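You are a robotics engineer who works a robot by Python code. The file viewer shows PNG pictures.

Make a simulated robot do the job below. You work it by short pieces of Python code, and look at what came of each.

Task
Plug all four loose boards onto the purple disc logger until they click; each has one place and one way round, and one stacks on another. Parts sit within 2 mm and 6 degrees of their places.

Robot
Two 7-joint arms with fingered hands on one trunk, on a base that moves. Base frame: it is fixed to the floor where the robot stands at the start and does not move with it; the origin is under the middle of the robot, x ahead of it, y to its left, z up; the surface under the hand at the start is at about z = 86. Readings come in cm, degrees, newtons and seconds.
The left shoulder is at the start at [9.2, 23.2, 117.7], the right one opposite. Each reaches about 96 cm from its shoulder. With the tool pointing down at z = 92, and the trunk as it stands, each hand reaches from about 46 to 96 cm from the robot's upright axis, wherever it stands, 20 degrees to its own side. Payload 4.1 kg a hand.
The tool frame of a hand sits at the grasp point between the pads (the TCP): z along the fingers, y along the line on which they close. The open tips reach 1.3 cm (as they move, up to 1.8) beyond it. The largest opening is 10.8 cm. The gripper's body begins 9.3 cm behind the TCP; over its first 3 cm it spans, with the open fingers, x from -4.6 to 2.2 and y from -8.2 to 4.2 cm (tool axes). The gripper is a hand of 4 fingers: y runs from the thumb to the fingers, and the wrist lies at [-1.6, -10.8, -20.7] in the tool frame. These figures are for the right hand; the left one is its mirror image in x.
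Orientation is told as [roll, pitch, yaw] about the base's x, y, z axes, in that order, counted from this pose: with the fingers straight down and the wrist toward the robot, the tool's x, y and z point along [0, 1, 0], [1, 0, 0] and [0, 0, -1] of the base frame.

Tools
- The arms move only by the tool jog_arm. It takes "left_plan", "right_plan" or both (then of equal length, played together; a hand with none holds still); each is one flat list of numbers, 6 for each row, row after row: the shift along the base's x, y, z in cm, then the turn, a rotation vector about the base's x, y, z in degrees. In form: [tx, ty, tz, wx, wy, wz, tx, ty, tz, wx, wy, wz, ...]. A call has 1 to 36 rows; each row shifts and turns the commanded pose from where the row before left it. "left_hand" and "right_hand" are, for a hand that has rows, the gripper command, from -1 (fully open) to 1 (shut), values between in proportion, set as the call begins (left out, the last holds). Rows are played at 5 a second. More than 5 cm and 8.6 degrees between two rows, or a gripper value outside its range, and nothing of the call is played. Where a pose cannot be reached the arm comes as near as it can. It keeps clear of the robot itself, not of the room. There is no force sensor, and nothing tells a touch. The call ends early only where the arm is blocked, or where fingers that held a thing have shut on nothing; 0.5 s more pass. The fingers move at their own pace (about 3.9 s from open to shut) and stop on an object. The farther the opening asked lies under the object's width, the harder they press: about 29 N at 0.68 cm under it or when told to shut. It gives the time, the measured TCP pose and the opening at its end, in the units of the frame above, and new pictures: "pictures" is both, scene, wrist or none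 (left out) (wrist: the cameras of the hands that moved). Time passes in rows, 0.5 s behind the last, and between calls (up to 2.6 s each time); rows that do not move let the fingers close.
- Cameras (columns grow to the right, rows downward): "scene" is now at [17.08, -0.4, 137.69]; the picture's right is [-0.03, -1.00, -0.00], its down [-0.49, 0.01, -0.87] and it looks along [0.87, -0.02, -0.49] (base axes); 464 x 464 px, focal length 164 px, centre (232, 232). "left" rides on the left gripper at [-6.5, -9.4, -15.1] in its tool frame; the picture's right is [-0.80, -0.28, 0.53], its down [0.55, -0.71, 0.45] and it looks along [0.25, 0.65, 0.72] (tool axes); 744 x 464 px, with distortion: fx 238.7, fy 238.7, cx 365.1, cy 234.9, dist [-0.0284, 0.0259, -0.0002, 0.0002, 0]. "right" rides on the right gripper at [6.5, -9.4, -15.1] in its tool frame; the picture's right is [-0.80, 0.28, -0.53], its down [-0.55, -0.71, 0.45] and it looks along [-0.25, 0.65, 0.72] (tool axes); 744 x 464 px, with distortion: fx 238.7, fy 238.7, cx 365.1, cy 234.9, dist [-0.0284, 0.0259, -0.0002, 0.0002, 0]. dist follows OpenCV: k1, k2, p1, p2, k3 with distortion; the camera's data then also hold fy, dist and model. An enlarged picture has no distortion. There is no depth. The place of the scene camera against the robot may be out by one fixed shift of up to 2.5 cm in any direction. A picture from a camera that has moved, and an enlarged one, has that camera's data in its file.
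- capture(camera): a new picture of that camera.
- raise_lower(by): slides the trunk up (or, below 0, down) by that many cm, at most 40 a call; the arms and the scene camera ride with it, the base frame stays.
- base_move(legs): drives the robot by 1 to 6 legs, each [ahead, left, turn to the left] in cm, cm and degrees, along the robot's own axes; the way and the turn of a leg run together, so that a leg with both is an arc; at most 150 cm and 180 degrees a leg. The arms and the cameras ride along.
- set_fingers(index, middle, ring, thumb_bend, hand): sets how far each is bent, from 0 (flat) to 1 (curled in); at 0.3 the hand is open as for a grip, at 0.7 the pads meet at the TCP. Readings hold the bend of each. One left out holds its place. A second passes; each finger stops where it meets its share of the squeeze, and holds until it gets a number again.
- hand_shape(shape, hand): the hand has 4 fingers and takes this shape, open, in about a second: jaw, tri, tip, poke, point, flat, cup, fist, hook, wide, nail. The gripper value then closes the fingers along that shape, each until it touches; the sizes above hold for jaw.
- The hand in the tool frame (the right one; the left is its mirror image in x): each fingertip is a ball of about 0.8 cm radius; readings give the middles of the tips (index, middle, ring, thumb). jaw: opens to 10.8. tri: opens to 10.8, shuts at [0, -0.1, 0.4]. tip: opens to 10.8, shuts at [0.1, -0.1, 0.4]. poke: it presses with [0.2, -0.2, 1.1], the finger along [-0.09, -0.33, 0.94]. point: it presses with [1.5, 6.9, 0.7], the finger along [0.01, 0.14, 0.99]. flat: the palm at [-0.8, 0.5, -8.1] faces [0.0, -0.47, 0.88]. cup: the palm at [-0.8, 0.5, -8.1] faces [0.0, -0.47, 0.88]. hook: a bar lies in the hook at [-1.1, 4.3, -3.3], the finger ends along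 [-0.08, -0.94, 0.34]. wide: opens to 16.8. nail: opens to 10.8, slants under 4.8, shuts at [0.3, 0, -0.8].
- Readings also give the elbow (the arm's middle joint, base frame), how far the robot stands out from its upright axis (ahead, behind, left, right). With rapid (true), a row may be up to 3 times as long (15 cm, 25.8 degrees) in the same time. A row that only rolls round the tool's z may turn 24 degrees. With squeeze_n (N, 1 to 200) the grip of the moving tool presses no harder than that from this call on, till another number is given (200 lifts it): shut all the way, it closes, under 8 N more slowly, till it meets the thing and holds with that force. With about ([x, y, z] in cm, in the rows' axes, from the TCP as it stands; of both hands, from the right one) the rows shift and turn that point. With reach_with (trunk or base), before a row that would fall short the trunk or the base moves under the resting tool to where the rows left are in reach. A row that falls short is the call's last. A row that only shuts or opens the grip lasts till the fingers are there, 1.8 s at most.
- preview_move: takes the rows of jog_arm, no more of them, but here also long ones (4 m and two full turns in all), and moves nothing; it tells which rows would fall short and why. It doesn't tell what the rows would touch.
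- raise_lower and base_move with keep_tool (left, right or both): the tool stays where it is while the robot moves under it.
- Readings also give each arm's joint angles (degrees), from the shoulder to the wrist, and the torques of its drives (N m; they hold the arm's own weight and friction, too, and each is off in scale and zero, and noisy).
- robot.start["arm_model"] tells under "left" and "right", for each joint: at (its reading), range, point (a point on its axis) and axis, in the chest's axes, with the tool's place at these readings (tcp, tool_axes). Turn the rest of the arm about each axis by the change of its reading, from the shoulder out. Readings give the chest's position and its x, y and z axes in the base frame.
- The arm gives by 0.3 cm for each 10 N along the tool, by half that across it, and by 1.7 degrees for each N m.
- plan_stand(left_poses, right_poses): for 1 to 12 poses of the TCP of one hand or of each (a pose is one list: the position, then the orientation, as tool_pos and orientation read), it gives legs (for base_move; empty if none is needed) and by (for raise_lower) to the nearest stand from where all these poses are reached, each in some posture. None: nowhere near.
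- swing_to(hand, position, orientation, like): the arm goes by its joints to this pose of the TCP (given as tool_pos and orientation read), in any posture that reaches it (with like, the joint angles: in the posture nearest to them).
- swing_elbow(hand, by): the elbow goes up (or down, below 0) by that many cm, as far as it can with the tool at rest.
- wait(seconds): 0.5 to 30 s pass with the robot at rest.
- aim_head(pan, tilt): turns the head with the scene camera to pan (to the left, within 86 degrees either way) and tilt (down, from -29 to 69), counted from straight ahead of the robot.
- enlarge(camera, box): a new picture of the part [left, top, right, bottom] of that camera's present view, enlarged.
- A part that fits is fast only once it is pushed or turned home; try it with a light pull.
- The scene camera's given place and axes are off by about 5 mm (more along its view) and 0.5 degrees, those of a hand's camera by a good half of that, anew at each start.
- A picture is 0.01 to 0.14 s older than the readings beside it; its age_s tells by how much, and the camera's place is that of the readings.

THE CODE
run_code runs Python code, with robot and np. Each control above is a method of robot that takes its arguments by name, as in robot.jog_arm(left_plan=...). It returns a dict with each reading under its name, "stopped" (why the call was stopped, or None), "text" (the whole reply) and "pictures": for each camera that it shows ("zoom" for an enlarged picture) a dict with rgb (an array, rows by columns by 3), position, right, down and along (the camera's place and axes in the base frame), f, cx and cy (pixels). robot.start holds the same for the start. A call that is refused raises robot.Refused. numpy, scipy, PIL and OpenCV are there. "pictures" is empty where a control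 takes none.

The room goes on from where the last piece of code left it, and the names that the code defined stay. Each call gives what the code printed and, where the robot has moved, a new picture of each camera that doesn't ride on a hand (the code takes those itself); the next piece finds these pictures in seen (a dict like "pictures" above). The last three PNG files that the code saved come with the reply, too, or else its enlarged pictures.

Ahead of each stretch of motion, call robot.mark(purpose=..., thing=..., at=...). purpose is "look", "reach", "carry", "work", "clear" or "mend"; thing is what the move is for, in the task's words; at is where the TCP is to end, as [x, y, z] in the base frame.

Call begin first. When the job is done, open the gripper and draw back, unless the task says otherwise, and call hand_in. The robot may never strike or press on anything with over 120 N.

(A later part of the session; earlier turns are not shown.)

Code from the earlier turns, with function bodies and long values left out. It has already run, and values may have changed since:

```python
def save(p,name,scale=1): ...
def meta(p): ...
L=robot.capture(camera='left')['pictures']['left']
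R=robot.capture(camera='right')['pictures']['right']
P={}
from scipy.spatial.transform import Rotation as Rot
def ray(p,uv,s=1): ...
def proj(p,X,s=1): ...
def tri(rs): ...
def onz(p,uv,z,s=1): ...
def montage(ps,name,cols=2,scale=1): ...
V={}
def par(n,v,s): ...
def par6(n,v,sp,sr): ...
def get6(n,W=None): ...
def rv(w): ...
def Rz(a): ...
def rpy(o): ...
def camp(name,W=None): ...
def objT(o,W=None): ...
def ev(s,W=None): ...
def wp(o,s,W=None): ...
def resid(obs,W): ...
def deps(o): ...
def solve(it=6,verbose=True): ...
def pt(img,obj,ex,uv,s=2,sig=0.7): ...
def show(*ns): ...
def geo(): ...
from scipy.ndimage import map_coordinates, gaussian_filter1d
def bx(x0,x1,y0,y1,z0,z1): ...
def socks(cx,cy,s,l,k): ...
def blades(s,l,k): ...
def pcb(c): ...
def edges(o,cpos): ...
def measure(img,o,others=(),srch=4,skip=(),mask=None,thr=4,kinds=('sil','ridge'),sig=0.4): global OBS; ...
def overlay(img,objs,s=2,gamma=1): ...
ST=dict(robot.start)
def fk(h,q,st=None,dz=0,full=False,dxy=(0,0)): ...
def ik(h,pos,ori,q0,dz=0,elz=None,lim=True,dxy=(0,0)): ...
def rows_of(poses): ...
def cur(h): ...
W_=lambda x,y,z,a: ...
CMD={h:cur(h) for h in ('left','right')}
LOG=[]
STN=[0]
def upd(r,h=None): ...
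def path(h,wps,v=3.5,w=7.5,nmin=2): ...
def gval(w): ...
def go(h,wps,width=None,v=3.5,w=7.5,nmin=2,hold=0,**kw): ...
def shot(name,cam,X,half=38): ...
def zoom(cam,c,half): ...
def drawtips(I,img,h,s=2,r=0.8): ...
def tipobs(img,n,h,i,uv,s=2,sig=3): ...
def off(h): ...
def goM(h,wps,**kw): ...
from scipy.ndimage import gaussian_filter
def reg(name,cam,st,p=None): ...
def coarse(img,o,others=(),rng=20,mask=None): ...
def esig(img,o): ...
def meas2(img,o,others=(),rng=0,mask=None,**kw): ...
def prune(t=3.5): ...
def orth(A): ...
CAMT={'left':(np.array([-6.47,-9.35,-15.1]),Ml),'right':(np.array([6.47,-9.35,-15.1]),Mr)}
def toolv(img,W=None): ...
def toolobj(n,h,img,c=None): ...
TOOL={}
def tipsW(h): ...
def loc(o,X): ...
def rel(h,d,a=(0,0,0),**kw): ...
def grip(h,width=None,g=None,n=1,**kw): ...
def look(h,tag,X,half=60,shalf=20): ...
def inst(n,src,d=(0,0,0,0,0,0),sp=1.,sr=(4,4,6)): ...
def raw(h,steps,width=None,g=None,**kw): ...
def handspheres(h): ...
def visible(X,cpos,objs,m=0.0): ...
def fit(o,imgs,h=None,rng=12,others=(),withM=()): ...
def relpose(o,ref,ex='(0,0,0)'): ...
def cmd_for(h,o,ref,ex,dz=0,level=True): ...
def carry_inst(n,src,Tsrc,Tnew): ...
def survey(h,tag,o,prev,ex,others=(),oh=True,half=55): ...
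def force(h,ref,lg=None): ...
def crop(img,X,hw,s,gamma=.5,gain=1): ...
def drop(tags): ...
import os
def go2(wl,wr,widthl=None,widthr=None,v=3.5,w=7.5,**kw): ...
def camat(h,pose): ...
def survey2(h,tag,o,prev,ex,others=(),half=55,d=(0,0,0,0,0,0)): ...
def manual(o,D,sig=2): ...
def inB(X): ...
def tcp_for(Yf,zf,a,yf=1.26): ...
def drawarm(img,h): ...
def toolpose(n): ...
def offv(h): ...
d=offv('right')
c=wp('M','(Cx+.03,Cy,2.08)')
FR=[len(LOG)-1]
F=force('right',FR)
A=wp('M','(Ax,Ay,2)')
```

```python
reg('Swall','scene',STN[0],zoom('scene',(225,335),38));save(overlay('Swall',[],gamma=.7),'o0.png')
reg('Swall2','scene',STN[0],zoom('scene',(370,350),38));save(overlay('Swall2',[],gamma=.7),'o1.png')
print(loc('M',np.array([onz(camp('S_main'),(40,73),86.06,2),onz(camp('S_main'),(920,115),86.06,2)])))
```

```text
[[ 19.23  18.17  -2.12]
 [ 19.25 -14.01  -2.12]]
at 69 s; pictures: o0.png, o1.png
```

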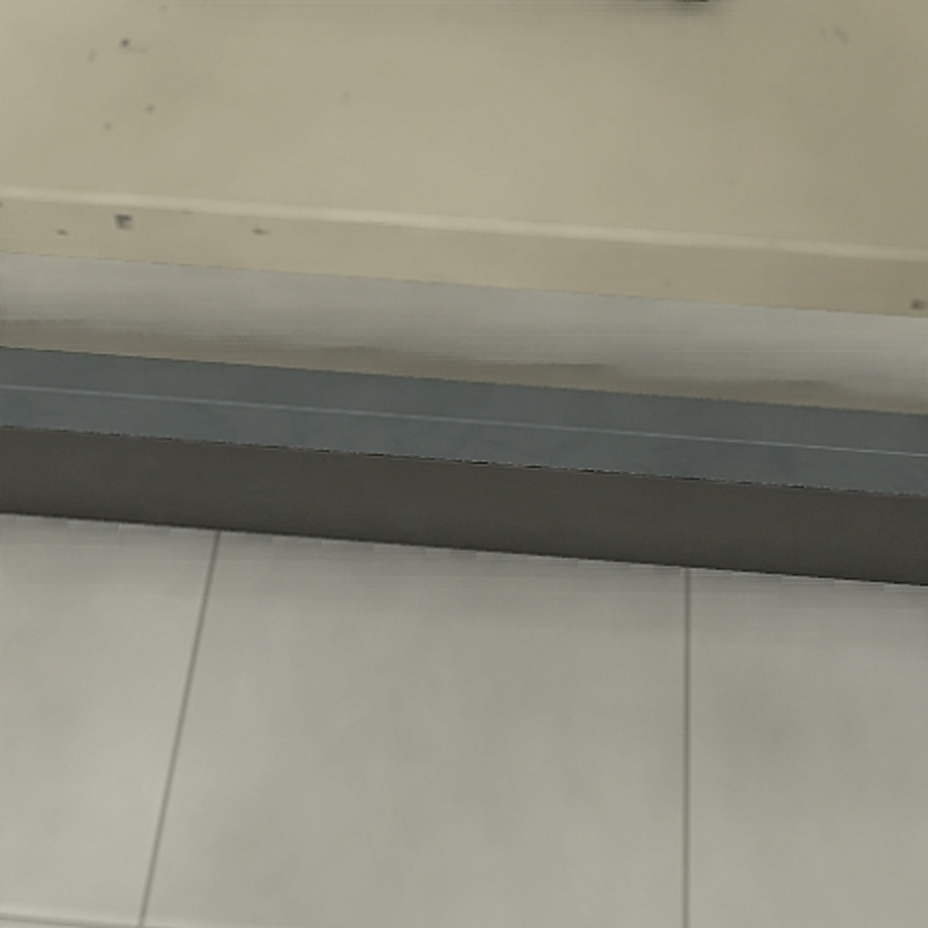

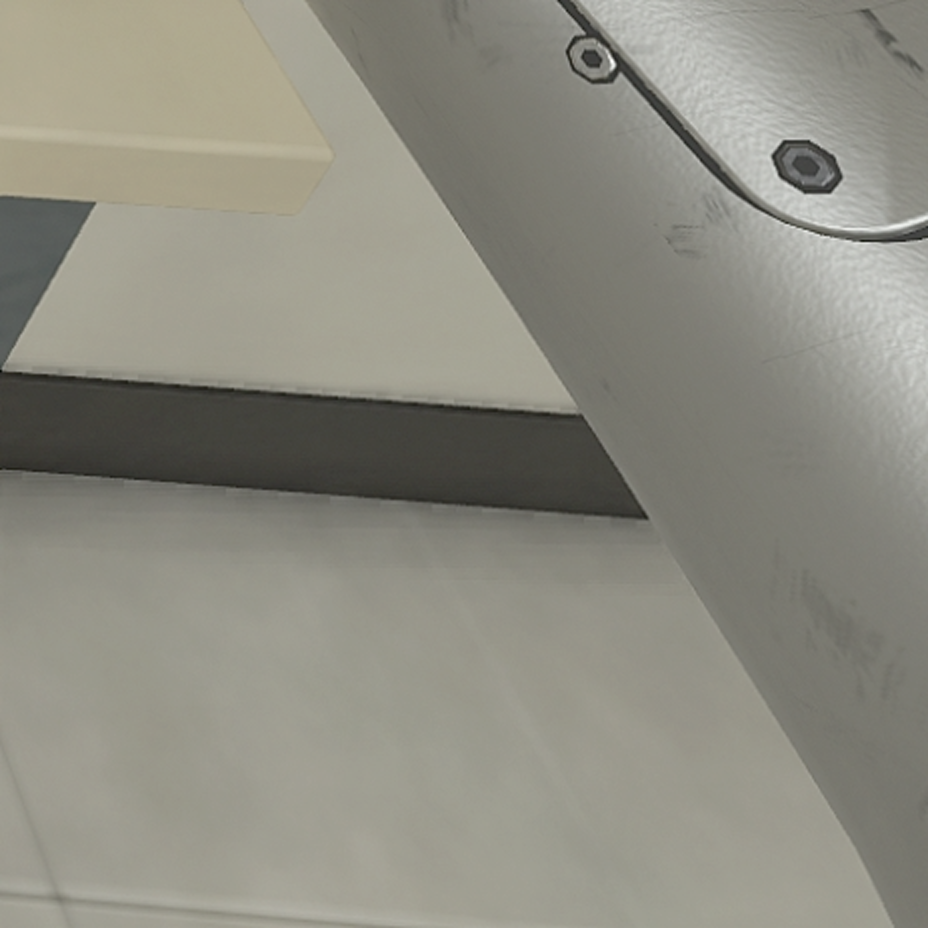

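```python
print(loc('M',np.array([onz(camp('Swall'),uv,0,2) for uv in [(0,514),(690,568),(925,586)]]+[onz(camp('Swall2'),uv,0,2) for uv in [(0,469),(650,519)]])))
reg('L_full','left',0,L);reg('R_full','right',0,R)
def wallimg(img,X,ys,zs):
    Y,Z=np.meshgrid(ys,zs);W3=wp('M',np.stack([np.full(Y.size,X),Y.ravel(),Z.ravel()],1));uv=proj(camp(img),W3)
    I=np.log(np.asarray(P[img]['rgb'],float).mean(2)+1);ok=(uv[:,0]>0)&(uv[:,0]<I.shape[1])&(uv[:,1]>0)&(uv[:,1]<I.shape[0])
    G=map_coordinates(I,[uv[:,1]-.5,uv[:,0]-.5],order=1,mode='nearest').reshape(Y.shape)
    return gaussian_filter(G,3)-gaussian_filter(G,12),ok.mean()
ys=np.arange(-22,6,.2);zs=np.arange(6,26,.2)
for a,b in [('L_full','R_full'),('_fleft','R_full')]:
    out=[]
    for X in np.arange(17,27,.5):
        A1,o1=wallimg(a,X,ys,zs);B1,o2=wallimg(b,X,ys,zs);out.append((X,round(np.corrcoef(A1[15:-15,15:-15].ravel(),B1[15:-15,15:-15].ravel())[0,1],2)))
    print(a,b,o1,o2,[(float(x),float(c)) for x,c in out])
```

```text
[[  19.76   32.61  -88.18]
 [  19.72  -12.44  -88.18]
 [  19.74  -27.4   -88.18]
 [  19.7   -79.68  -88.17]
 [  19.72 -118.35  -88.17]]
L_full R_full 0.9609285714285715 0.9649285714285715 [(17.0, 0.54), (17.5, 0.62), (18.0, 0.69), (18.5, 0.74), (19.0, 0.79), (19.5, 0.82), (20.0, 0.84), (20.5, 0.84), (21.0, 0.82), (21.5, 0.79), (22.0, 0.76), (22.5, 0.72), (23.0, 0.67), (23.5, 0.63), (24.0, 0.58), (24.5, 0.53), (25.0, 0.48), (25.5, 0.44), (26.0, 0.39), (26.5, 0.35)]
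_fleft R_full 0.4130714285714286 0.9649285714285715 [(17.0, -0.13), (17.5, -0.11), (18.0, -0.09), (18.5, -0.09), (19.0, -0.09), (19.5, -0.08), (20.0, -0.04), (20.5, 0.0), (21.0, 0.03), (21.5, 0.05), (22.0, 0.05), (22.5, 0.02), (23.0, -0.02), (23.5, -0.07), (24.0, -0.11), (24.5, -0.15), (25.0, -0.17), (25.5, -0.19), (26.0, -0.19), (26.5, -0.18)]
at 69 s; pictures: none, as the robot has not moved
```

```python
def wallgap(h,q,st=None,dxy=(0,0),dz=0):
    p,Rt,pts,axs=fk(h,q,st,dz=dz,full=True,dxy=dxy);n=Rz(V['M.5'])[:,0];s=np.sqrt(1-(axs[5]@n)**2);sg=1 if h=='right' else -1
    X=lambda P_:loc('M',P_)[0]
    return 20.3-max(X(pts[5]+sg*4*axs[5])+3.8*s,X(pts[5]-sg*10*axs[5])+3.5*s,X(p+Rt@CAMT[h][0])+3)
for dxy in [(6,0),(4,8),(3,12),(5,12),(4,15),(2,18)]:
  for elz in (114,120,125):
    q=np.array(ST['right_joint angles'])
    for pos,yaw in [([64,-10,92],-100),([64,-5,92],-140),(A,-185.3)]: q,e,el=ik('right',pos,[0,0,yaw],q,0,elz,lim=False,dxy=dxy)
    q2,e2,el2=ik('right',[70.8,-36.8,88],[0,0,-5.8],[54,51,-44,99,-135,77,-130],0,elz-8,lim=False,dxy=dxy)
    print(dxy,elz,q.round(0),round(e,2),el.round(0),'gap',round(wallgap('right',q,dxy=dxy),1),'| pick',q2.round(0),round(e2,2))
```

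```text
(6, 0) 114 [ 87.  11. -88.  31. -55. 107.  42.] 0.0 [ 53. -17. 114.] gap 1.1 | pick [  37.   66.  -28.   97. -126.   70. -144.] 0.0
(6, 0) 120 [  99.   11. -127.   38.  -17.   96.   33.] 0.0 [ 53. -15. 120.] gap 2.0 | pick [  48.   73.  -47.   97. -121.   61. -137.] 0.0
(6, 0) 125 [ 112.    0. -169.   48.   25.   93.   15.] 0.01 [ 50.  -8. 125.] gap 4.0 | pick [  60.   77.  -65.   97. -117.   53. -131.] 0.0
(4, 8) 114 [ 85.  20. -84.  36. -60. 109.  39.] 0.0 [ 51. -15. 114.] gap 1.4 | pick [  34.   68.  -23.   85. -120.   64. -158.] 0.0
(4, 8) 120 [  96.   20. -121.   41.  -27.   98.   30.] 0.01 [ 51. -13. 120.] gap 2.2 | pick [  44.   76.  -43.   85. -112.   54. -152.] 0.0
(4, 8) 125 [ 107.   13. -154.   48.    4.   92.   17.] 0.01 [ 50.  -9. 125.] gap 3.8 | pick [  57.   80.  -65.   85. -106.   46. -148.] 0.01
(3, 12) 114 [ 84.  23. -83.  36. -62. 111.  36.] 0.0 [ 50. -13. 114.] gap 1.7 | pick [  34.   68.  -22.   78. -117.   62. -166.] 0.0
(3, 12) 120 [  95.   24. -120.   41.  -30.  100.   28.] 0.01 [ 50. -12. 120.] gap 2.5 | pick [  43.   76.  -43.   78. -107.   52. -161.] 0.0
(3, 12) 125 [ 106.   17. -154.   48.    1.   93.   14.] 0.01 [ 50.  -7. 125.] gap 4.1 | pick [  57.   81.  -66.   78.  -99.   42. -158.] 0.0
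(5, 12) 114 [ 82.  27. -82.  45. -62. 108.  41.] 0.0 [ 52. -16. 114.] gap 1.3 | pick [  30.   69.  -19.   82. -117.   62. -164.] 0.0
(5, 12) 120 [  93.   28. -112.   49.  -37.   98.   33.] 0.0 [ 52. -14. 120.] gap 1.9 | pick [  39.   78.  -40.   82. -108.   52. -159.] 0.0
(5, 12) 125 [ 103.   23. -138.   53.  -14.   91.   23.] 0.0 [ 52. -11. 125.] gap 3.0 | pick [  53.   83.  -62.   82. -101.   43. -156.] 0.0
(4, 15) 114 [ 82.  29. -82.  44. -64. 110.  37.] 0.0 [ 51. -14. 114.] gap 1.6 | pick [  31.   69.  -19.   76. -114.   61. -170.] 0.0
(4, 15) 120 [  93.   29. -113.   47.  -38.   99.   30.] 0.0 [ 51. -13. 120.] gap 2.2 | pick [  40.   78.  -41.   76. -104.   50. -166.] 0.0
(4, 15) 125 [ 103.   25. -140.   52.  -14.   92.   20.] 0.0 [ 51.  -9. 125.] gap 3.4 | pick [  54.   83.  -65.   76.  -95.   41. -164.] 0.0
(2, 18) 114 [ 82.  29. -82.  37. -66. 113.  31.] 0.0 [ 49. -11. 114.] gap 2.2 | pick [  34.   67.  -19.   67. -112.   60. -178.] 0.0
(2, 18) 120 [  93.   29. -120.   41.  -33.  101.   24.] 0.01 [ 49.  -9. 120.] gap 3.0 | pick [  44.   76.  -44.   67.  -98.   48. -174.] 0.0
(2, 18) 125 [ 104.   22. -154.   48.   -3.   94.   11.] 0.01 [ 49.  -5. 125.] gap 4.5 | pick [  57.   81.  -70.   68.  -85.   38. -174.] 0.0
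at 69 s; pictures: none, as the robot has not moved
```

```python
robot.mark(purpose='reach',thing='green board',at=[70.8,-36.8,87.8])
go('right',[[63.6,-3.9,92.3,0,.5,-95.5],[63.6,-7,95,0,0,-88],[64.6,-37,95,0,0,-5.8]],width=4.0,v=3.3,w=7.5);drop([43])
def both_still(tag,objs,h=None):
    shot(f'S{tag}M','scene',get6('M')[:3],32);shot(f'L{tag}M','left',get6('M')[:3],85);wm=[f'S{tag}M',f'L{tag}M']
    for i,(o,ex) in enumerate(objs):
        X=get6(o)[:3];ims=[f'S{tag}{o[0]}',f'L{tag}{o[0]}'];shot(ims[0],'scene',X,16);shot(ims[1],'left',X,30)
        inst(f'{o[0]}{tag}',o,sp=.3,sr=3);fit(f'{o[0]}{tag}',ims,h,withM=(wm if i==0 else [])+ims,others=[p for p,_ in objs if p!=o])
        print('>>>',o[0],relpose(f'{o[0]}{tag}','M',ex))
both_still(44,[('E43','(Cx,Cy,sh+th)'),('U39','(Bx,By,sh+th)')])
save(overlay('L44E',['E44','U44','M']),'o0.png')
```

```text
t 73.5 stopped None | cmd [ 64.6 -37.   95.    0.    0.   -5.8] meas [ 64.57 -36.82  95.34  -0.1    0.1   -5.8 ] w 4.02
 tips [[0.96, 2.81, 0.44], [-0.98, 2.86, 0.4], [-2.7, -0.65, -5.95], [-0.14, -2.82, 0.36]] bend [0.55, 0.55, 0.95, 0.55]
 q [98.9, 82.0, -108.1, 99.0, -103.4, 43.1, -127.1] tau [21.1, 2.22, 7.49, -2.57, 0.26, -0.45, 0.11] chest [0.5, 0.0, 115.44]
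[(12, [1.0, 1.0]), (21, [-2.0, 1.0]), (12, [1.0, 1.0]), (15, [-6.0, 3.0]), (10, [0.0, 0.0]), (10, [0.0, 0.0])]
n 943 rms 0.54 bad []
E44 [63.54 -3.71 89.22  0.36 -0.24 -5.47] +- [0.05 0.05 0.07 0.35 0.27 0.27]

>>> E [-0.    0.03  0.19  0.37 -0.2  -0.15]
[(11, [1.0, 2.0]), (13, [-2.0, 0.0]), (10, [1.0, 1.0]), (10, [1.0, 0.0])]
n 985 rms 0.55 bad []
U44 [68.72 -4.2  89.2   0.13 -0.41 -5.03] +- [0.05 0.05 0.07 0.28 0.35 0.3 ]

>>> U [-0.01  0.01  0.17  0.16 -0.39  0.29]
at 74 s; pictures: scene, o0.png
```

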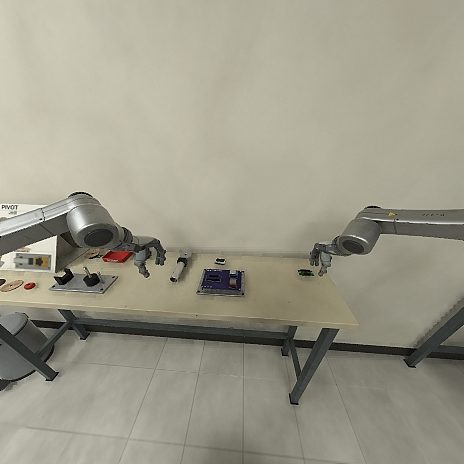

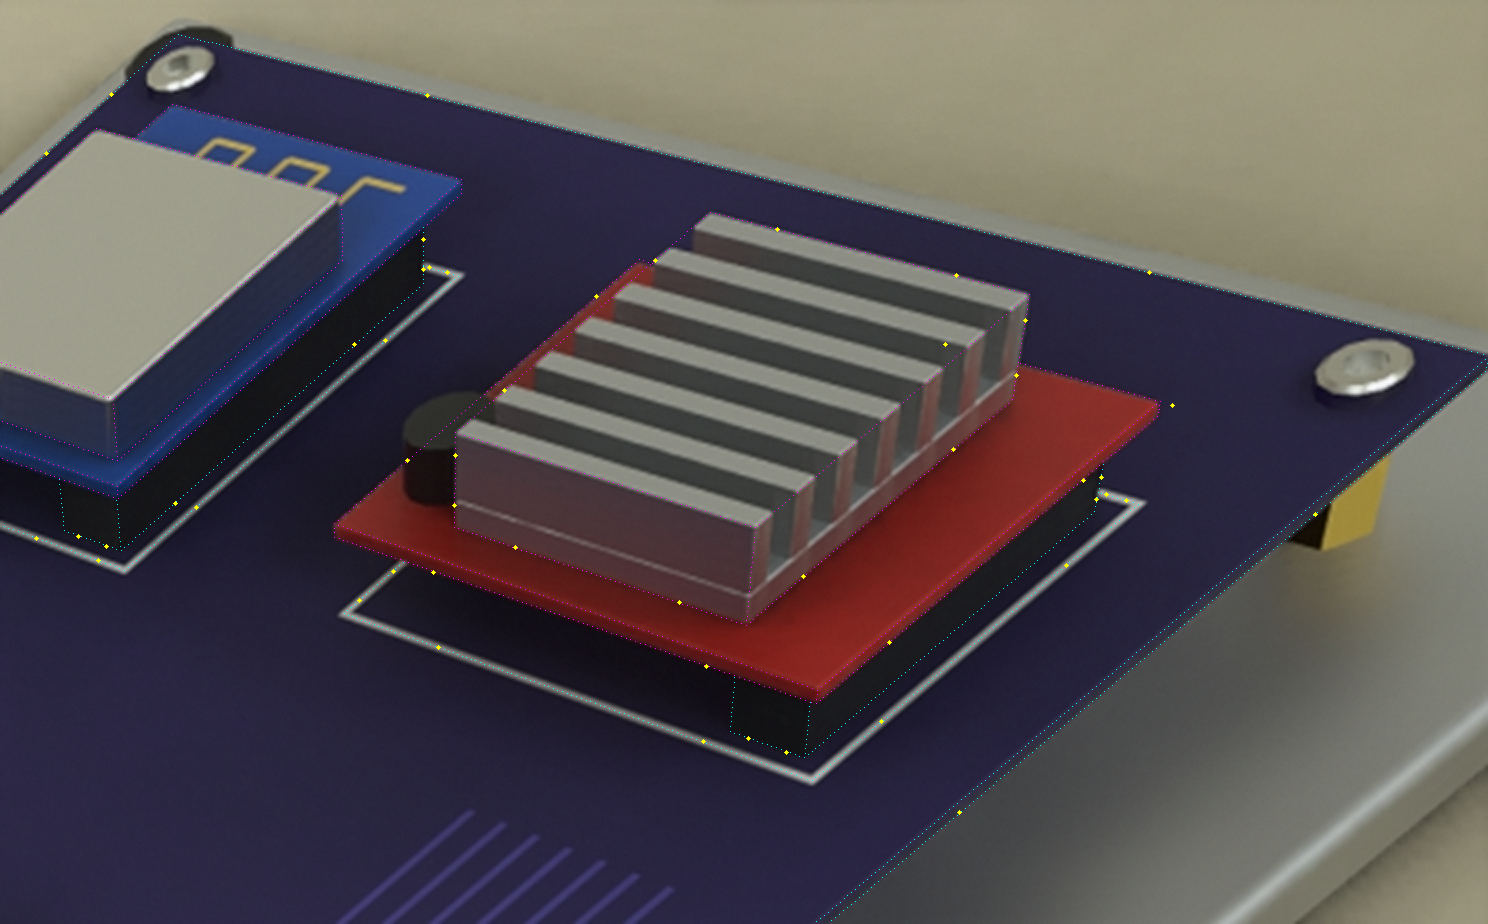

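```python
b0=np.array(ST['robot x, y, heading']);c0=np.array(ST['chest position']);ax0=np.array(ST['chest axes'])
r=robot.base_move(legs=[[6.2,0,0]]);print(r['text'])
c1=np.array(r['chest position']);ax1=np.array(r['chest axes']);dyaw=np.degrees(np.arctan2(ax1[0,1],ax1[0,0])-np.arctan2(ax0[0,1],ax0[0,0]));print(c1-c0,dyaw)
for h in CMD:
    CMD[h][:2]=(Rz(dyaw)@(CMD[h][:3]-c0)+c1)[:2];CMD[h][5]+=dyaw
upd(r,'right');print(CMD['left'],cur('left'))
X=get6('G0')[:3]+[0,0,.3]
look('right',45,X+[0,0,2],70,24);shot('S45M','scene',get6('M')[:3],34);shot('L45M','left',get6('M')[:3],85);shot('R45M','right',get6('M')[:3],90)
save(drawtips(overlay('R45',['G0']),'R45','right'),'o0.png');save(overlay('S45M',['M','E44','U44']),'o1.png');save(overlay('L45M',['M','E44','U44']),'o2.png')
```

```text
t: 75.0
left_tool_pos: [65.66, 23.25, 100.95]
left_orientation: [-0.2, 0.2, -15.9]
left_width: 4.53
left_shape: tri
left_bend: [0.53, 0.53, 0.95, 0.54]
left_fingertips: [[-0.91, 2.96, 0.45], [0.91, 3.12, 0.39], [2.66, -0.68, -6.05], [0.29, -3.09, 0.2]]
left_joint angles: [64.8, 74.1, -48.4, 111.0, -106.3, 69.9, -142.6]
left_joint torques: [20.45, 11.25, 12.05, -0.23, 0.58, -0.44, -0.05]
left_elbow: [36.73, 55.47, 118.36]
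right_tool_pos: [70.87, -36.87, 95.09]
right_orientation: [-0.1, 0.2, -5.7]
right_width: 4.02
right_shape: tri
right_bend: [0.55, 0.55, 0.95, 0.55]
right_fingertips: [[0.96, 2.81, 0.44], [-0.98, 2.86, 0.4], [-2.7, -0.65, -5.95], [-0.14, -2.82, 0.36]]
right_joint angles: [98.8, 81.9, -108.1, 98.9, -103.4, 43.1, -127.2]
right_joint torques: [21.42, 3.47, 7.88, -2.65, 0.28, -0.45, 0.09]
right_elbow: [34.45, -54.4, 129.78]
trunk travel left (down, up): [-66.1, 27.9]
robot x, y, heading: [6.3, -0.06, 0.1]
stands out: [71.4, 28.9, 62.7, 62.7]
chest position: [6.77, 0.03, 115.48]
chest axes: [[1.0, 0.0, -0.0061], [0.0, 1.0, 0.0002], [0.0061, -0.0002, 1.0]]
head pan, tilt: [-1.6, 28.8]
[6.27 0.03 0.04] 0.005729577932209639
t 75.0 stopped None | cmd [ 70.87 -36.96  95.     0.     0.    -5.79] meas [ 70.87 -36.87  95.09  -0.1    0.2   -5.7 ] w 4.02
 tips [[0.96, 2.81, 0.44], [-0.98, 2.86, 0.4], [-2.7, -0.65, -5.95], [-0.14, -2.82, 0.36]] bend [0.55, 0.55, 0.95, 0.55]
 q [98.8, 81.9, -108.1, 98.9, -103.4, 43.1, -127.2] tau [21.42, 3.47, 7.88, -2.65, 0.28, -0.45, 0.09] chest [6.77, 0.03, 115.48]
[ 65.27  23.04 101.    -0.     0.   -15.99] [ 65.66  23.25 100.95  -0.2    0.2  -15.9 ]
at 75 s; pictures: scene, o0.png, o1.png, o2.png
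```

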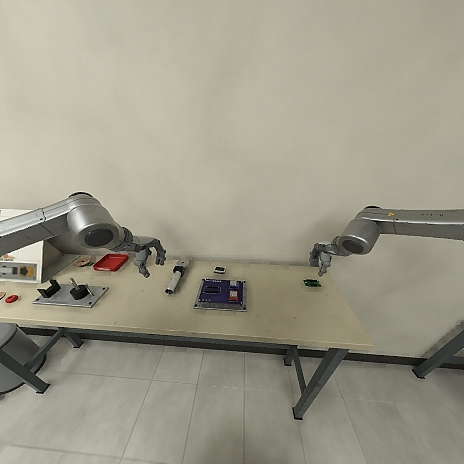

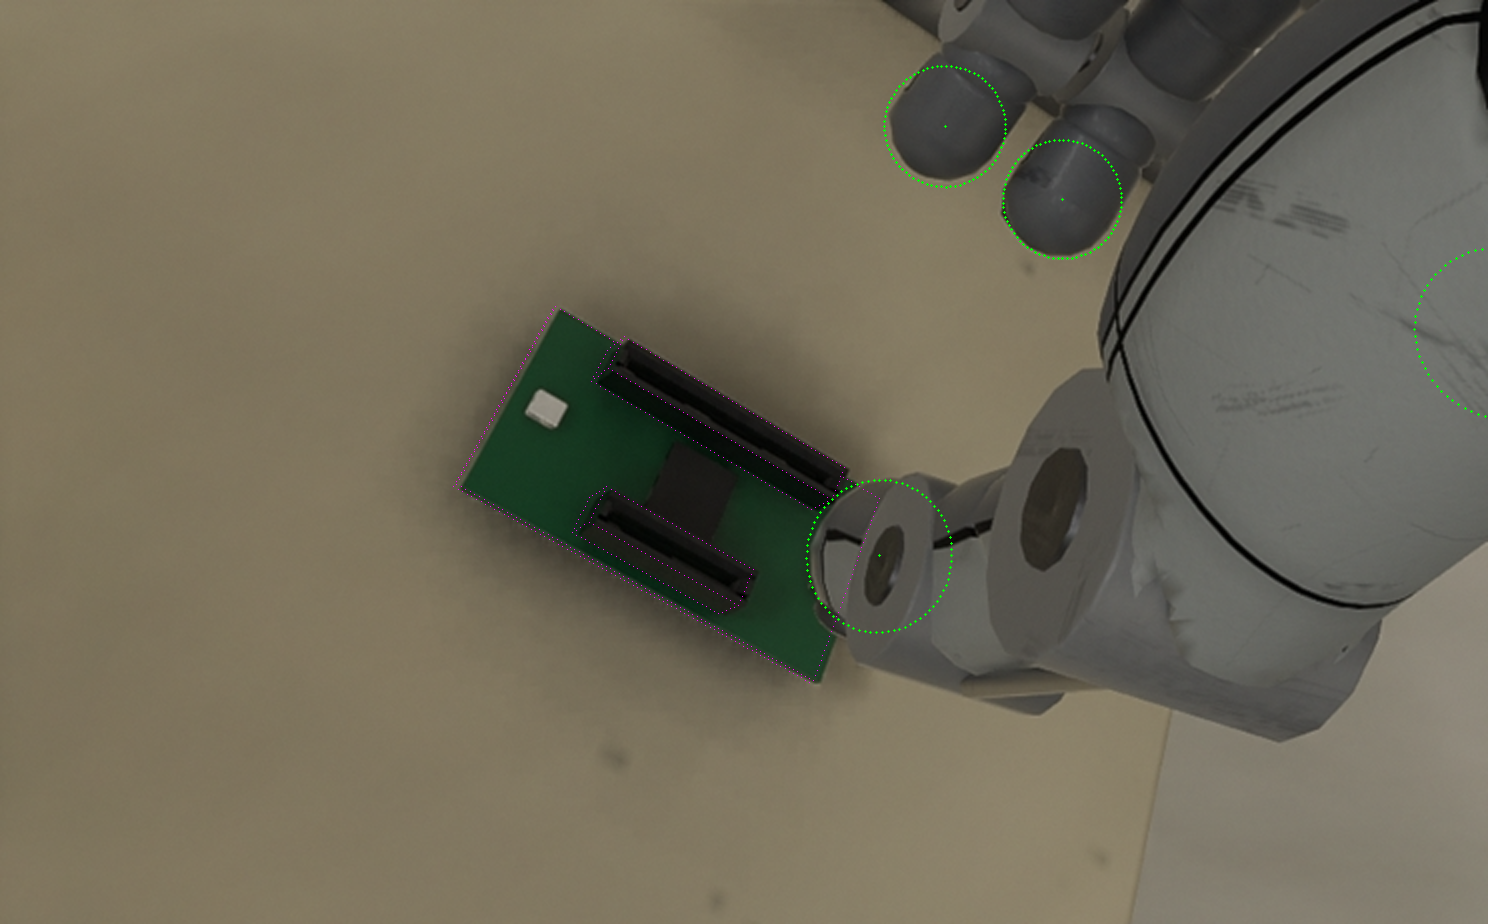

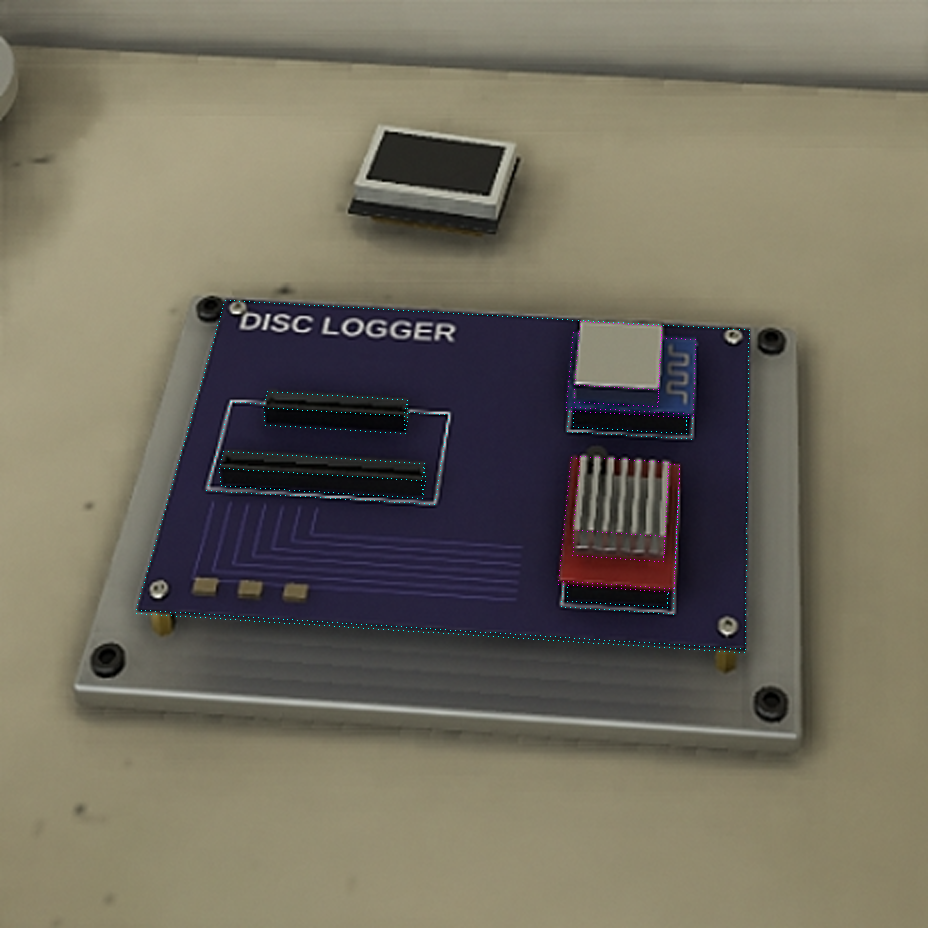

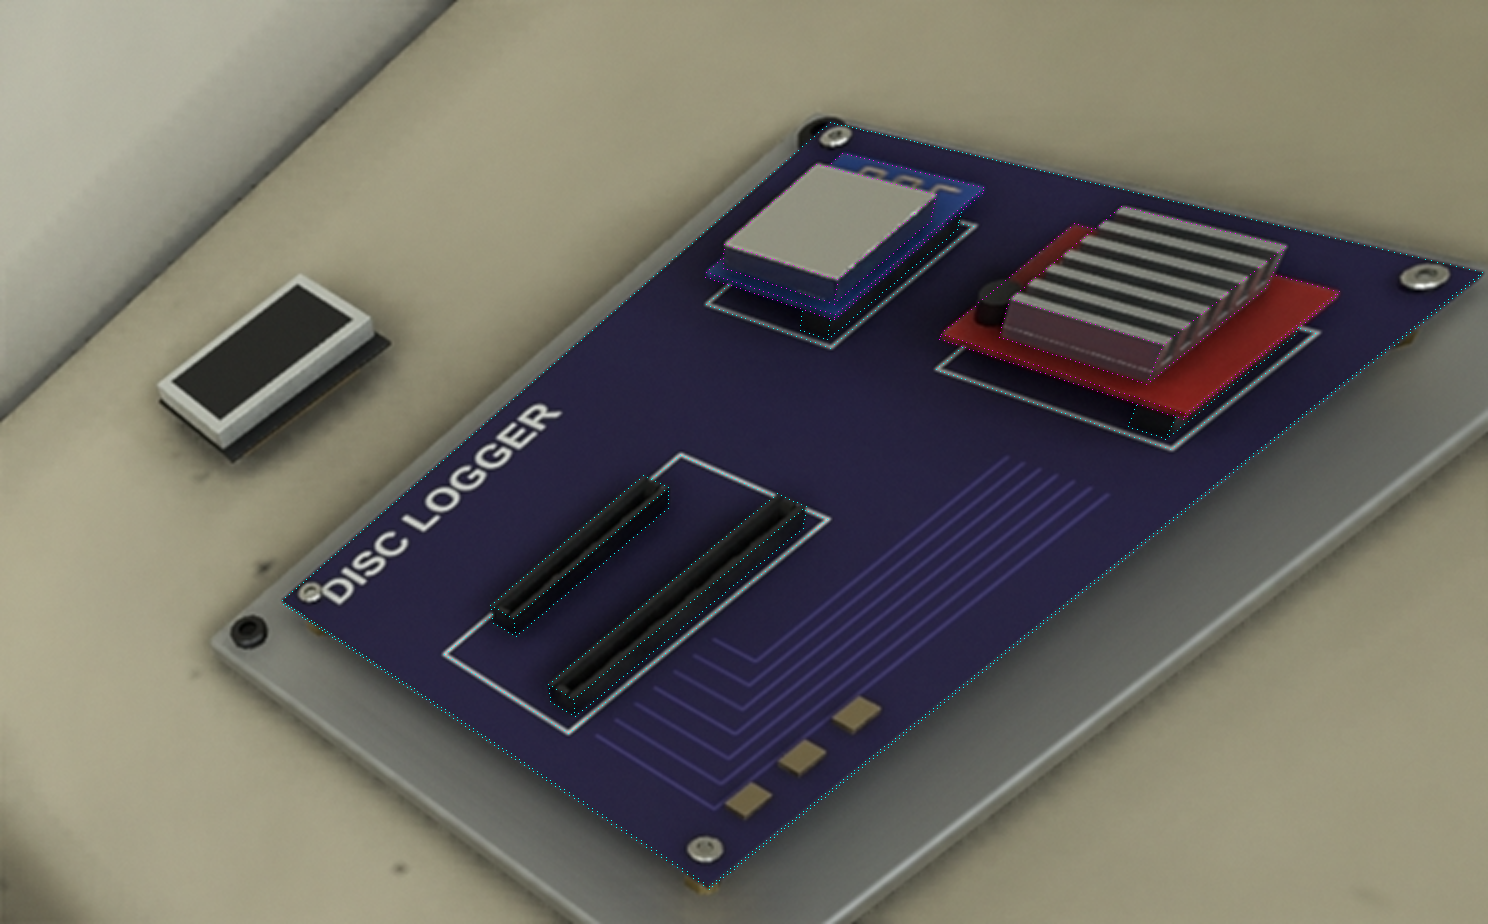

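```python
OTH=['E44','U44']
fit('G0',['R45','S45'],'right',withM=['S45M','L45M','R45M'],others=OTH)
d=offv('right');print(d)
g=get6('G0');yaw=g[5]-180
tp=np.r_[g[:3]+Rz(yaw)@[.1,.1,.72],0,-.5,yaw]
go('right',[tp-d],v=2.2);FR=[len(LOG)-1];drop([39])
def lookG(tag,X):
    look('right',tag,X,65,20);shot(f'L{tag}','left',X,24);shot(f'L{tag}M','left',get6('M')[:3],85);shot(f'S{tag}M','scene',get6('M')[:3],34);shot(f'R{tag}M','right',get6('M')[:3],90)
    return [f'{c}{tag}' for c in 'RSL'],[f'{c}{tag}M' for c in 'RSL']
ims,wm=lookG(46,X);fit('G0',ims,'right',withM=wm,others=OTH);print(loc('G0',tipsW('right')))
for i,im in enumerate(ims): save(drawtips(overlay(im,['G0'],gamma=.7),im,'right'),f'o{i}.png')
```

```text
[(11, [1.0, 0.0]), (21, [-1.0, 0.0]), (0, [0.0, 0.0]), (9, [4.0, 1.0]), (9, [-1.0, 1.0])]
n 1035 rms 0.56 bad []
G0 [ 70.78 -36.88  86.95  -0.     0.   174.18] +- [0.07 0.06 0.07 0.02 0.02 0.13]

[ 0.02  0.21  0.1  -0.15  0.34  0.13]
t 76.5 stopped None | cmd [ 70.87 -37.    87.57   0.15  -0.84  -5.95] meas [ 70.87 -36.9   87.81   0.    -0.5   -5.8 ] w 4.02
 tips [[0.96, 2.81, 0.44], [-0.98, 2.86, 0.4], [-2.7, -0.65, -5.95], [-0.14, -2.82, 0.36]] bend [0.55, 0.55, 0.95, 0.55]
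 q [91.0, 77.9, -108.0, 98.2, -114.4, 37.9, -117.2] tau [21.78, 4.55, 7.4, -1.69, 0.12, -0.34, 0.14] chest [6.53, -0.03, 115.52]
[(0, [0.0, 0.0]), (11, [1.0, 1.0]), (23, [-3.0, 4.0]), (11, [-3.0, -2.0]), (10, [-1.0, 0.0]), (0, [0.0, 0.0])]
n 964 rms 0.54 bad []
G0 [ 70.72 -36.84  86.95  -0.     0.   174.16] +- [0.11 0.08 0.07 0.02 0.02 0.13]

[[-2.9  -1.03  0.4 ]
 [-2.95  0.91  0.44]
 [ 0.61  2.63  6.76]
 [ 2.73  0.08  0.43]]
at 77 s; pictures: scene, o0.png, o1.png, o2.png
```

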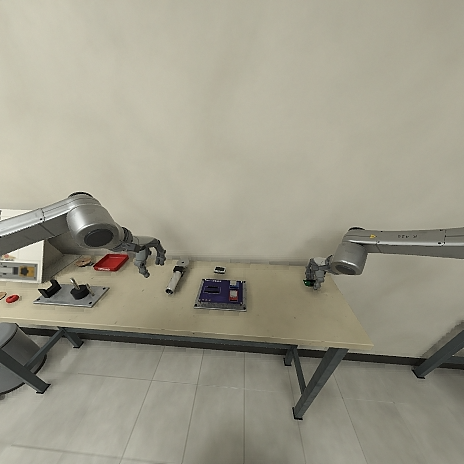

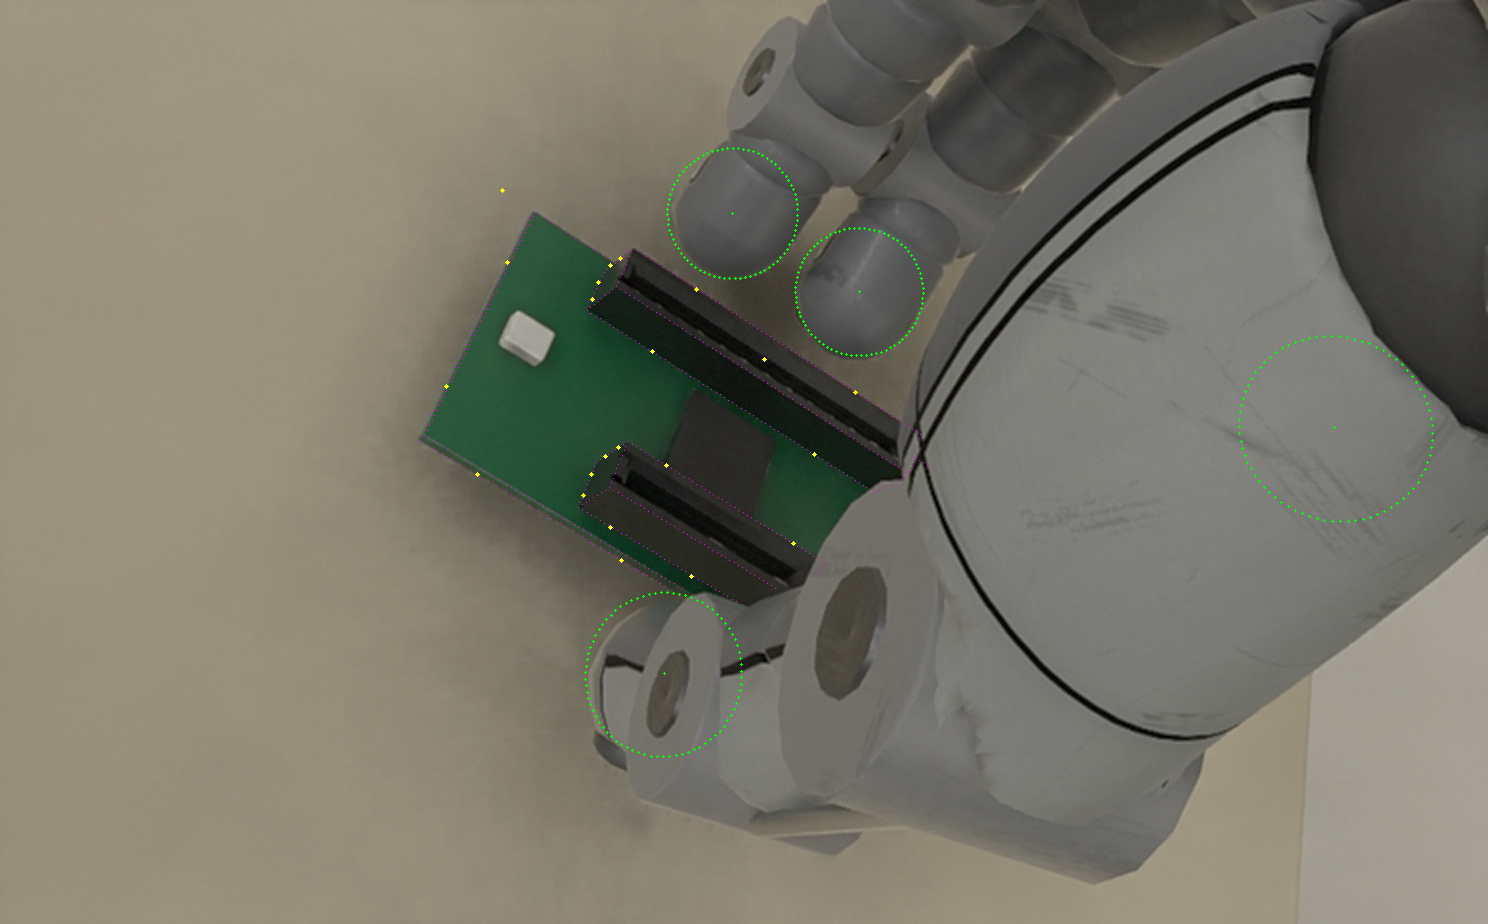

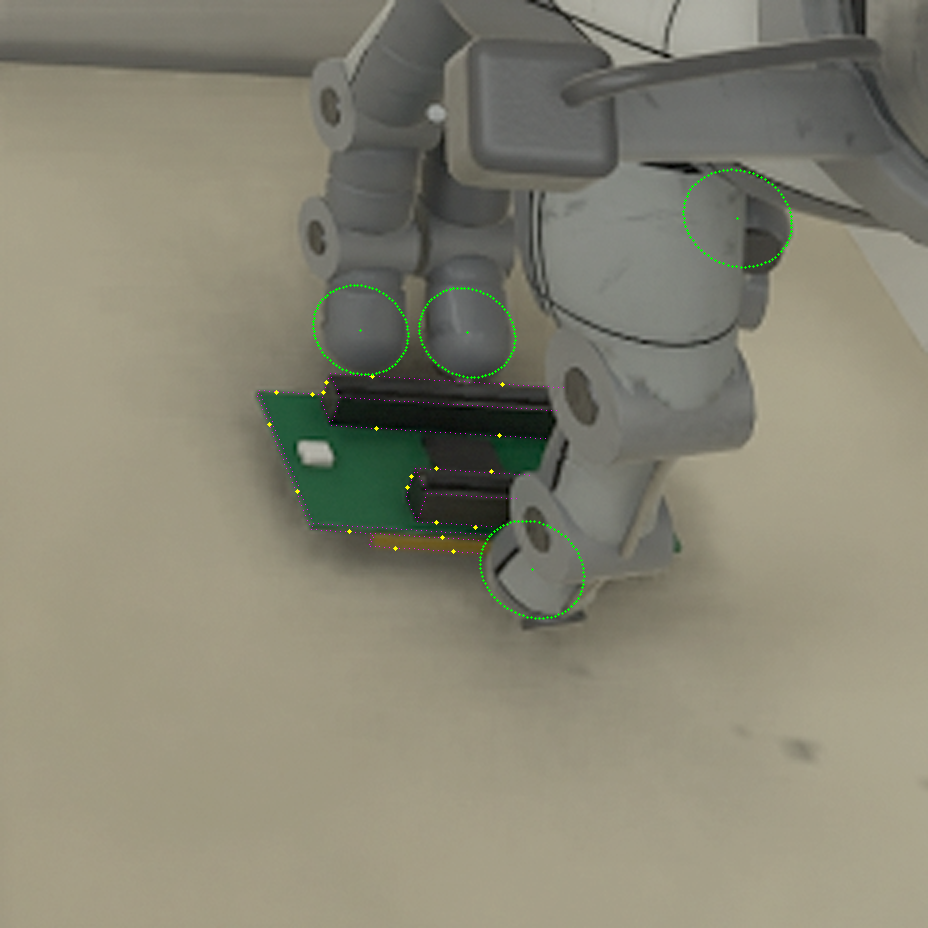

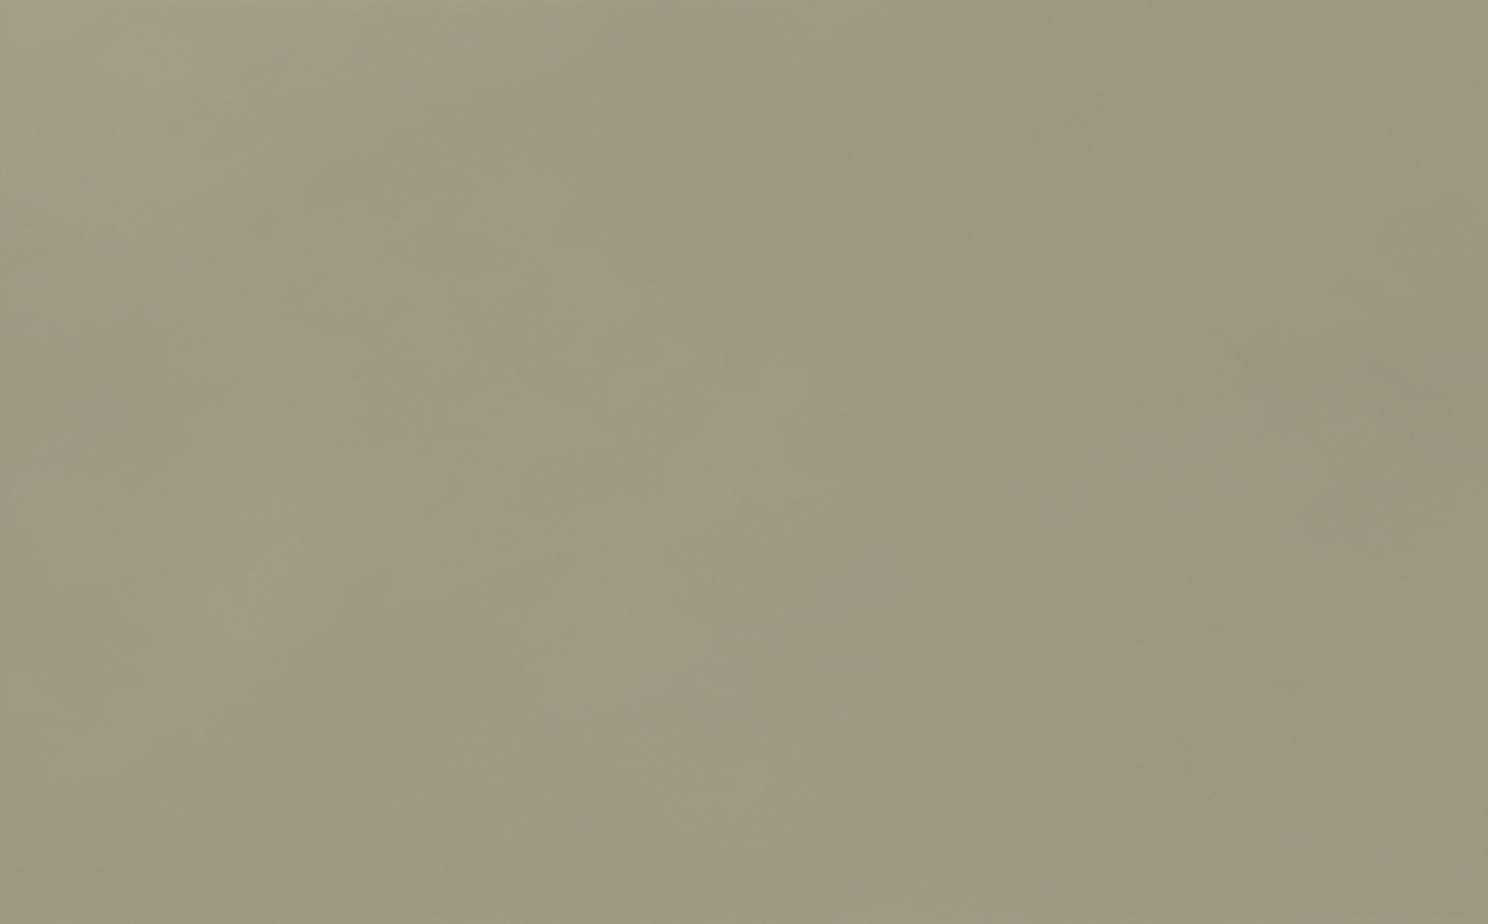

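```python
robot.mark(purpose='reach',thing='green board',at=[70.87,-37.0,87.55])
r=grip('right',g=1,n=2,squeeze_n=9)
print(force('right',FR))
look('right',47,get6('G0')[:3],65,20)
inst('G47','G0',d=(-0.15,0,0,0,0,0),sp=.4,sr=3)
fit('G47',['R47','S47'],'right')
print(relpose('G47','G0')); print('tips in G',loc('G47',tipsW('right')))
save(drawtips(overlay('R47',['G47'],gamma=.7),'R47','right'),'o0.png');save(overlay('S47',['G47'],gamma=.7),'o1.png')
```

```text
t 78.2 stopped None | cmd [ 70.87 -37.    87.57   0.15  -0.84  -5.95] meas [ 70.81 -36.83  87.79  -0.1   -0.5   -5.8 ] w 2.63
 tips [[1.05, 1.9, 0.39], [-0.94, 1.93, 0.45], [-2.75, -0.74, -6.51], [-0.01, -2.04, 0.32]] bend [0.62, 0.62, 0.98, 0.6]
 q [91.1, 77.9, -108.0, 98.2, -114.4, 38.0, -117.2] tau [21.35, 4.26, 6.8, -1.74, 0.18, -0.31, 0.08] chest [6.52, -0.02, 115.52]
[-0.25 -0.    1.34]
[(11, [-7.0, -8.0]), (9, [-2.0, -3.0])]
n 986 rms 0.54 bad []
G47 [ 70.67 -36.77  86.96   0.27   0.64 174.  ] +- [0.12 0.11 0.12 0.49 0.42 0.35]

[ 0.05 -0.06  0.01 -0.2  -0.66 -0.16]
tips in G [[-2.01 -1.11  0.49]
 [-2.05  0.88  0.45]
 [ 0.75  2.66  7.36]
 [ 1.93 -0.04  0.49]]
at 78 s; pictures: scene, o0.png, o1.png
```

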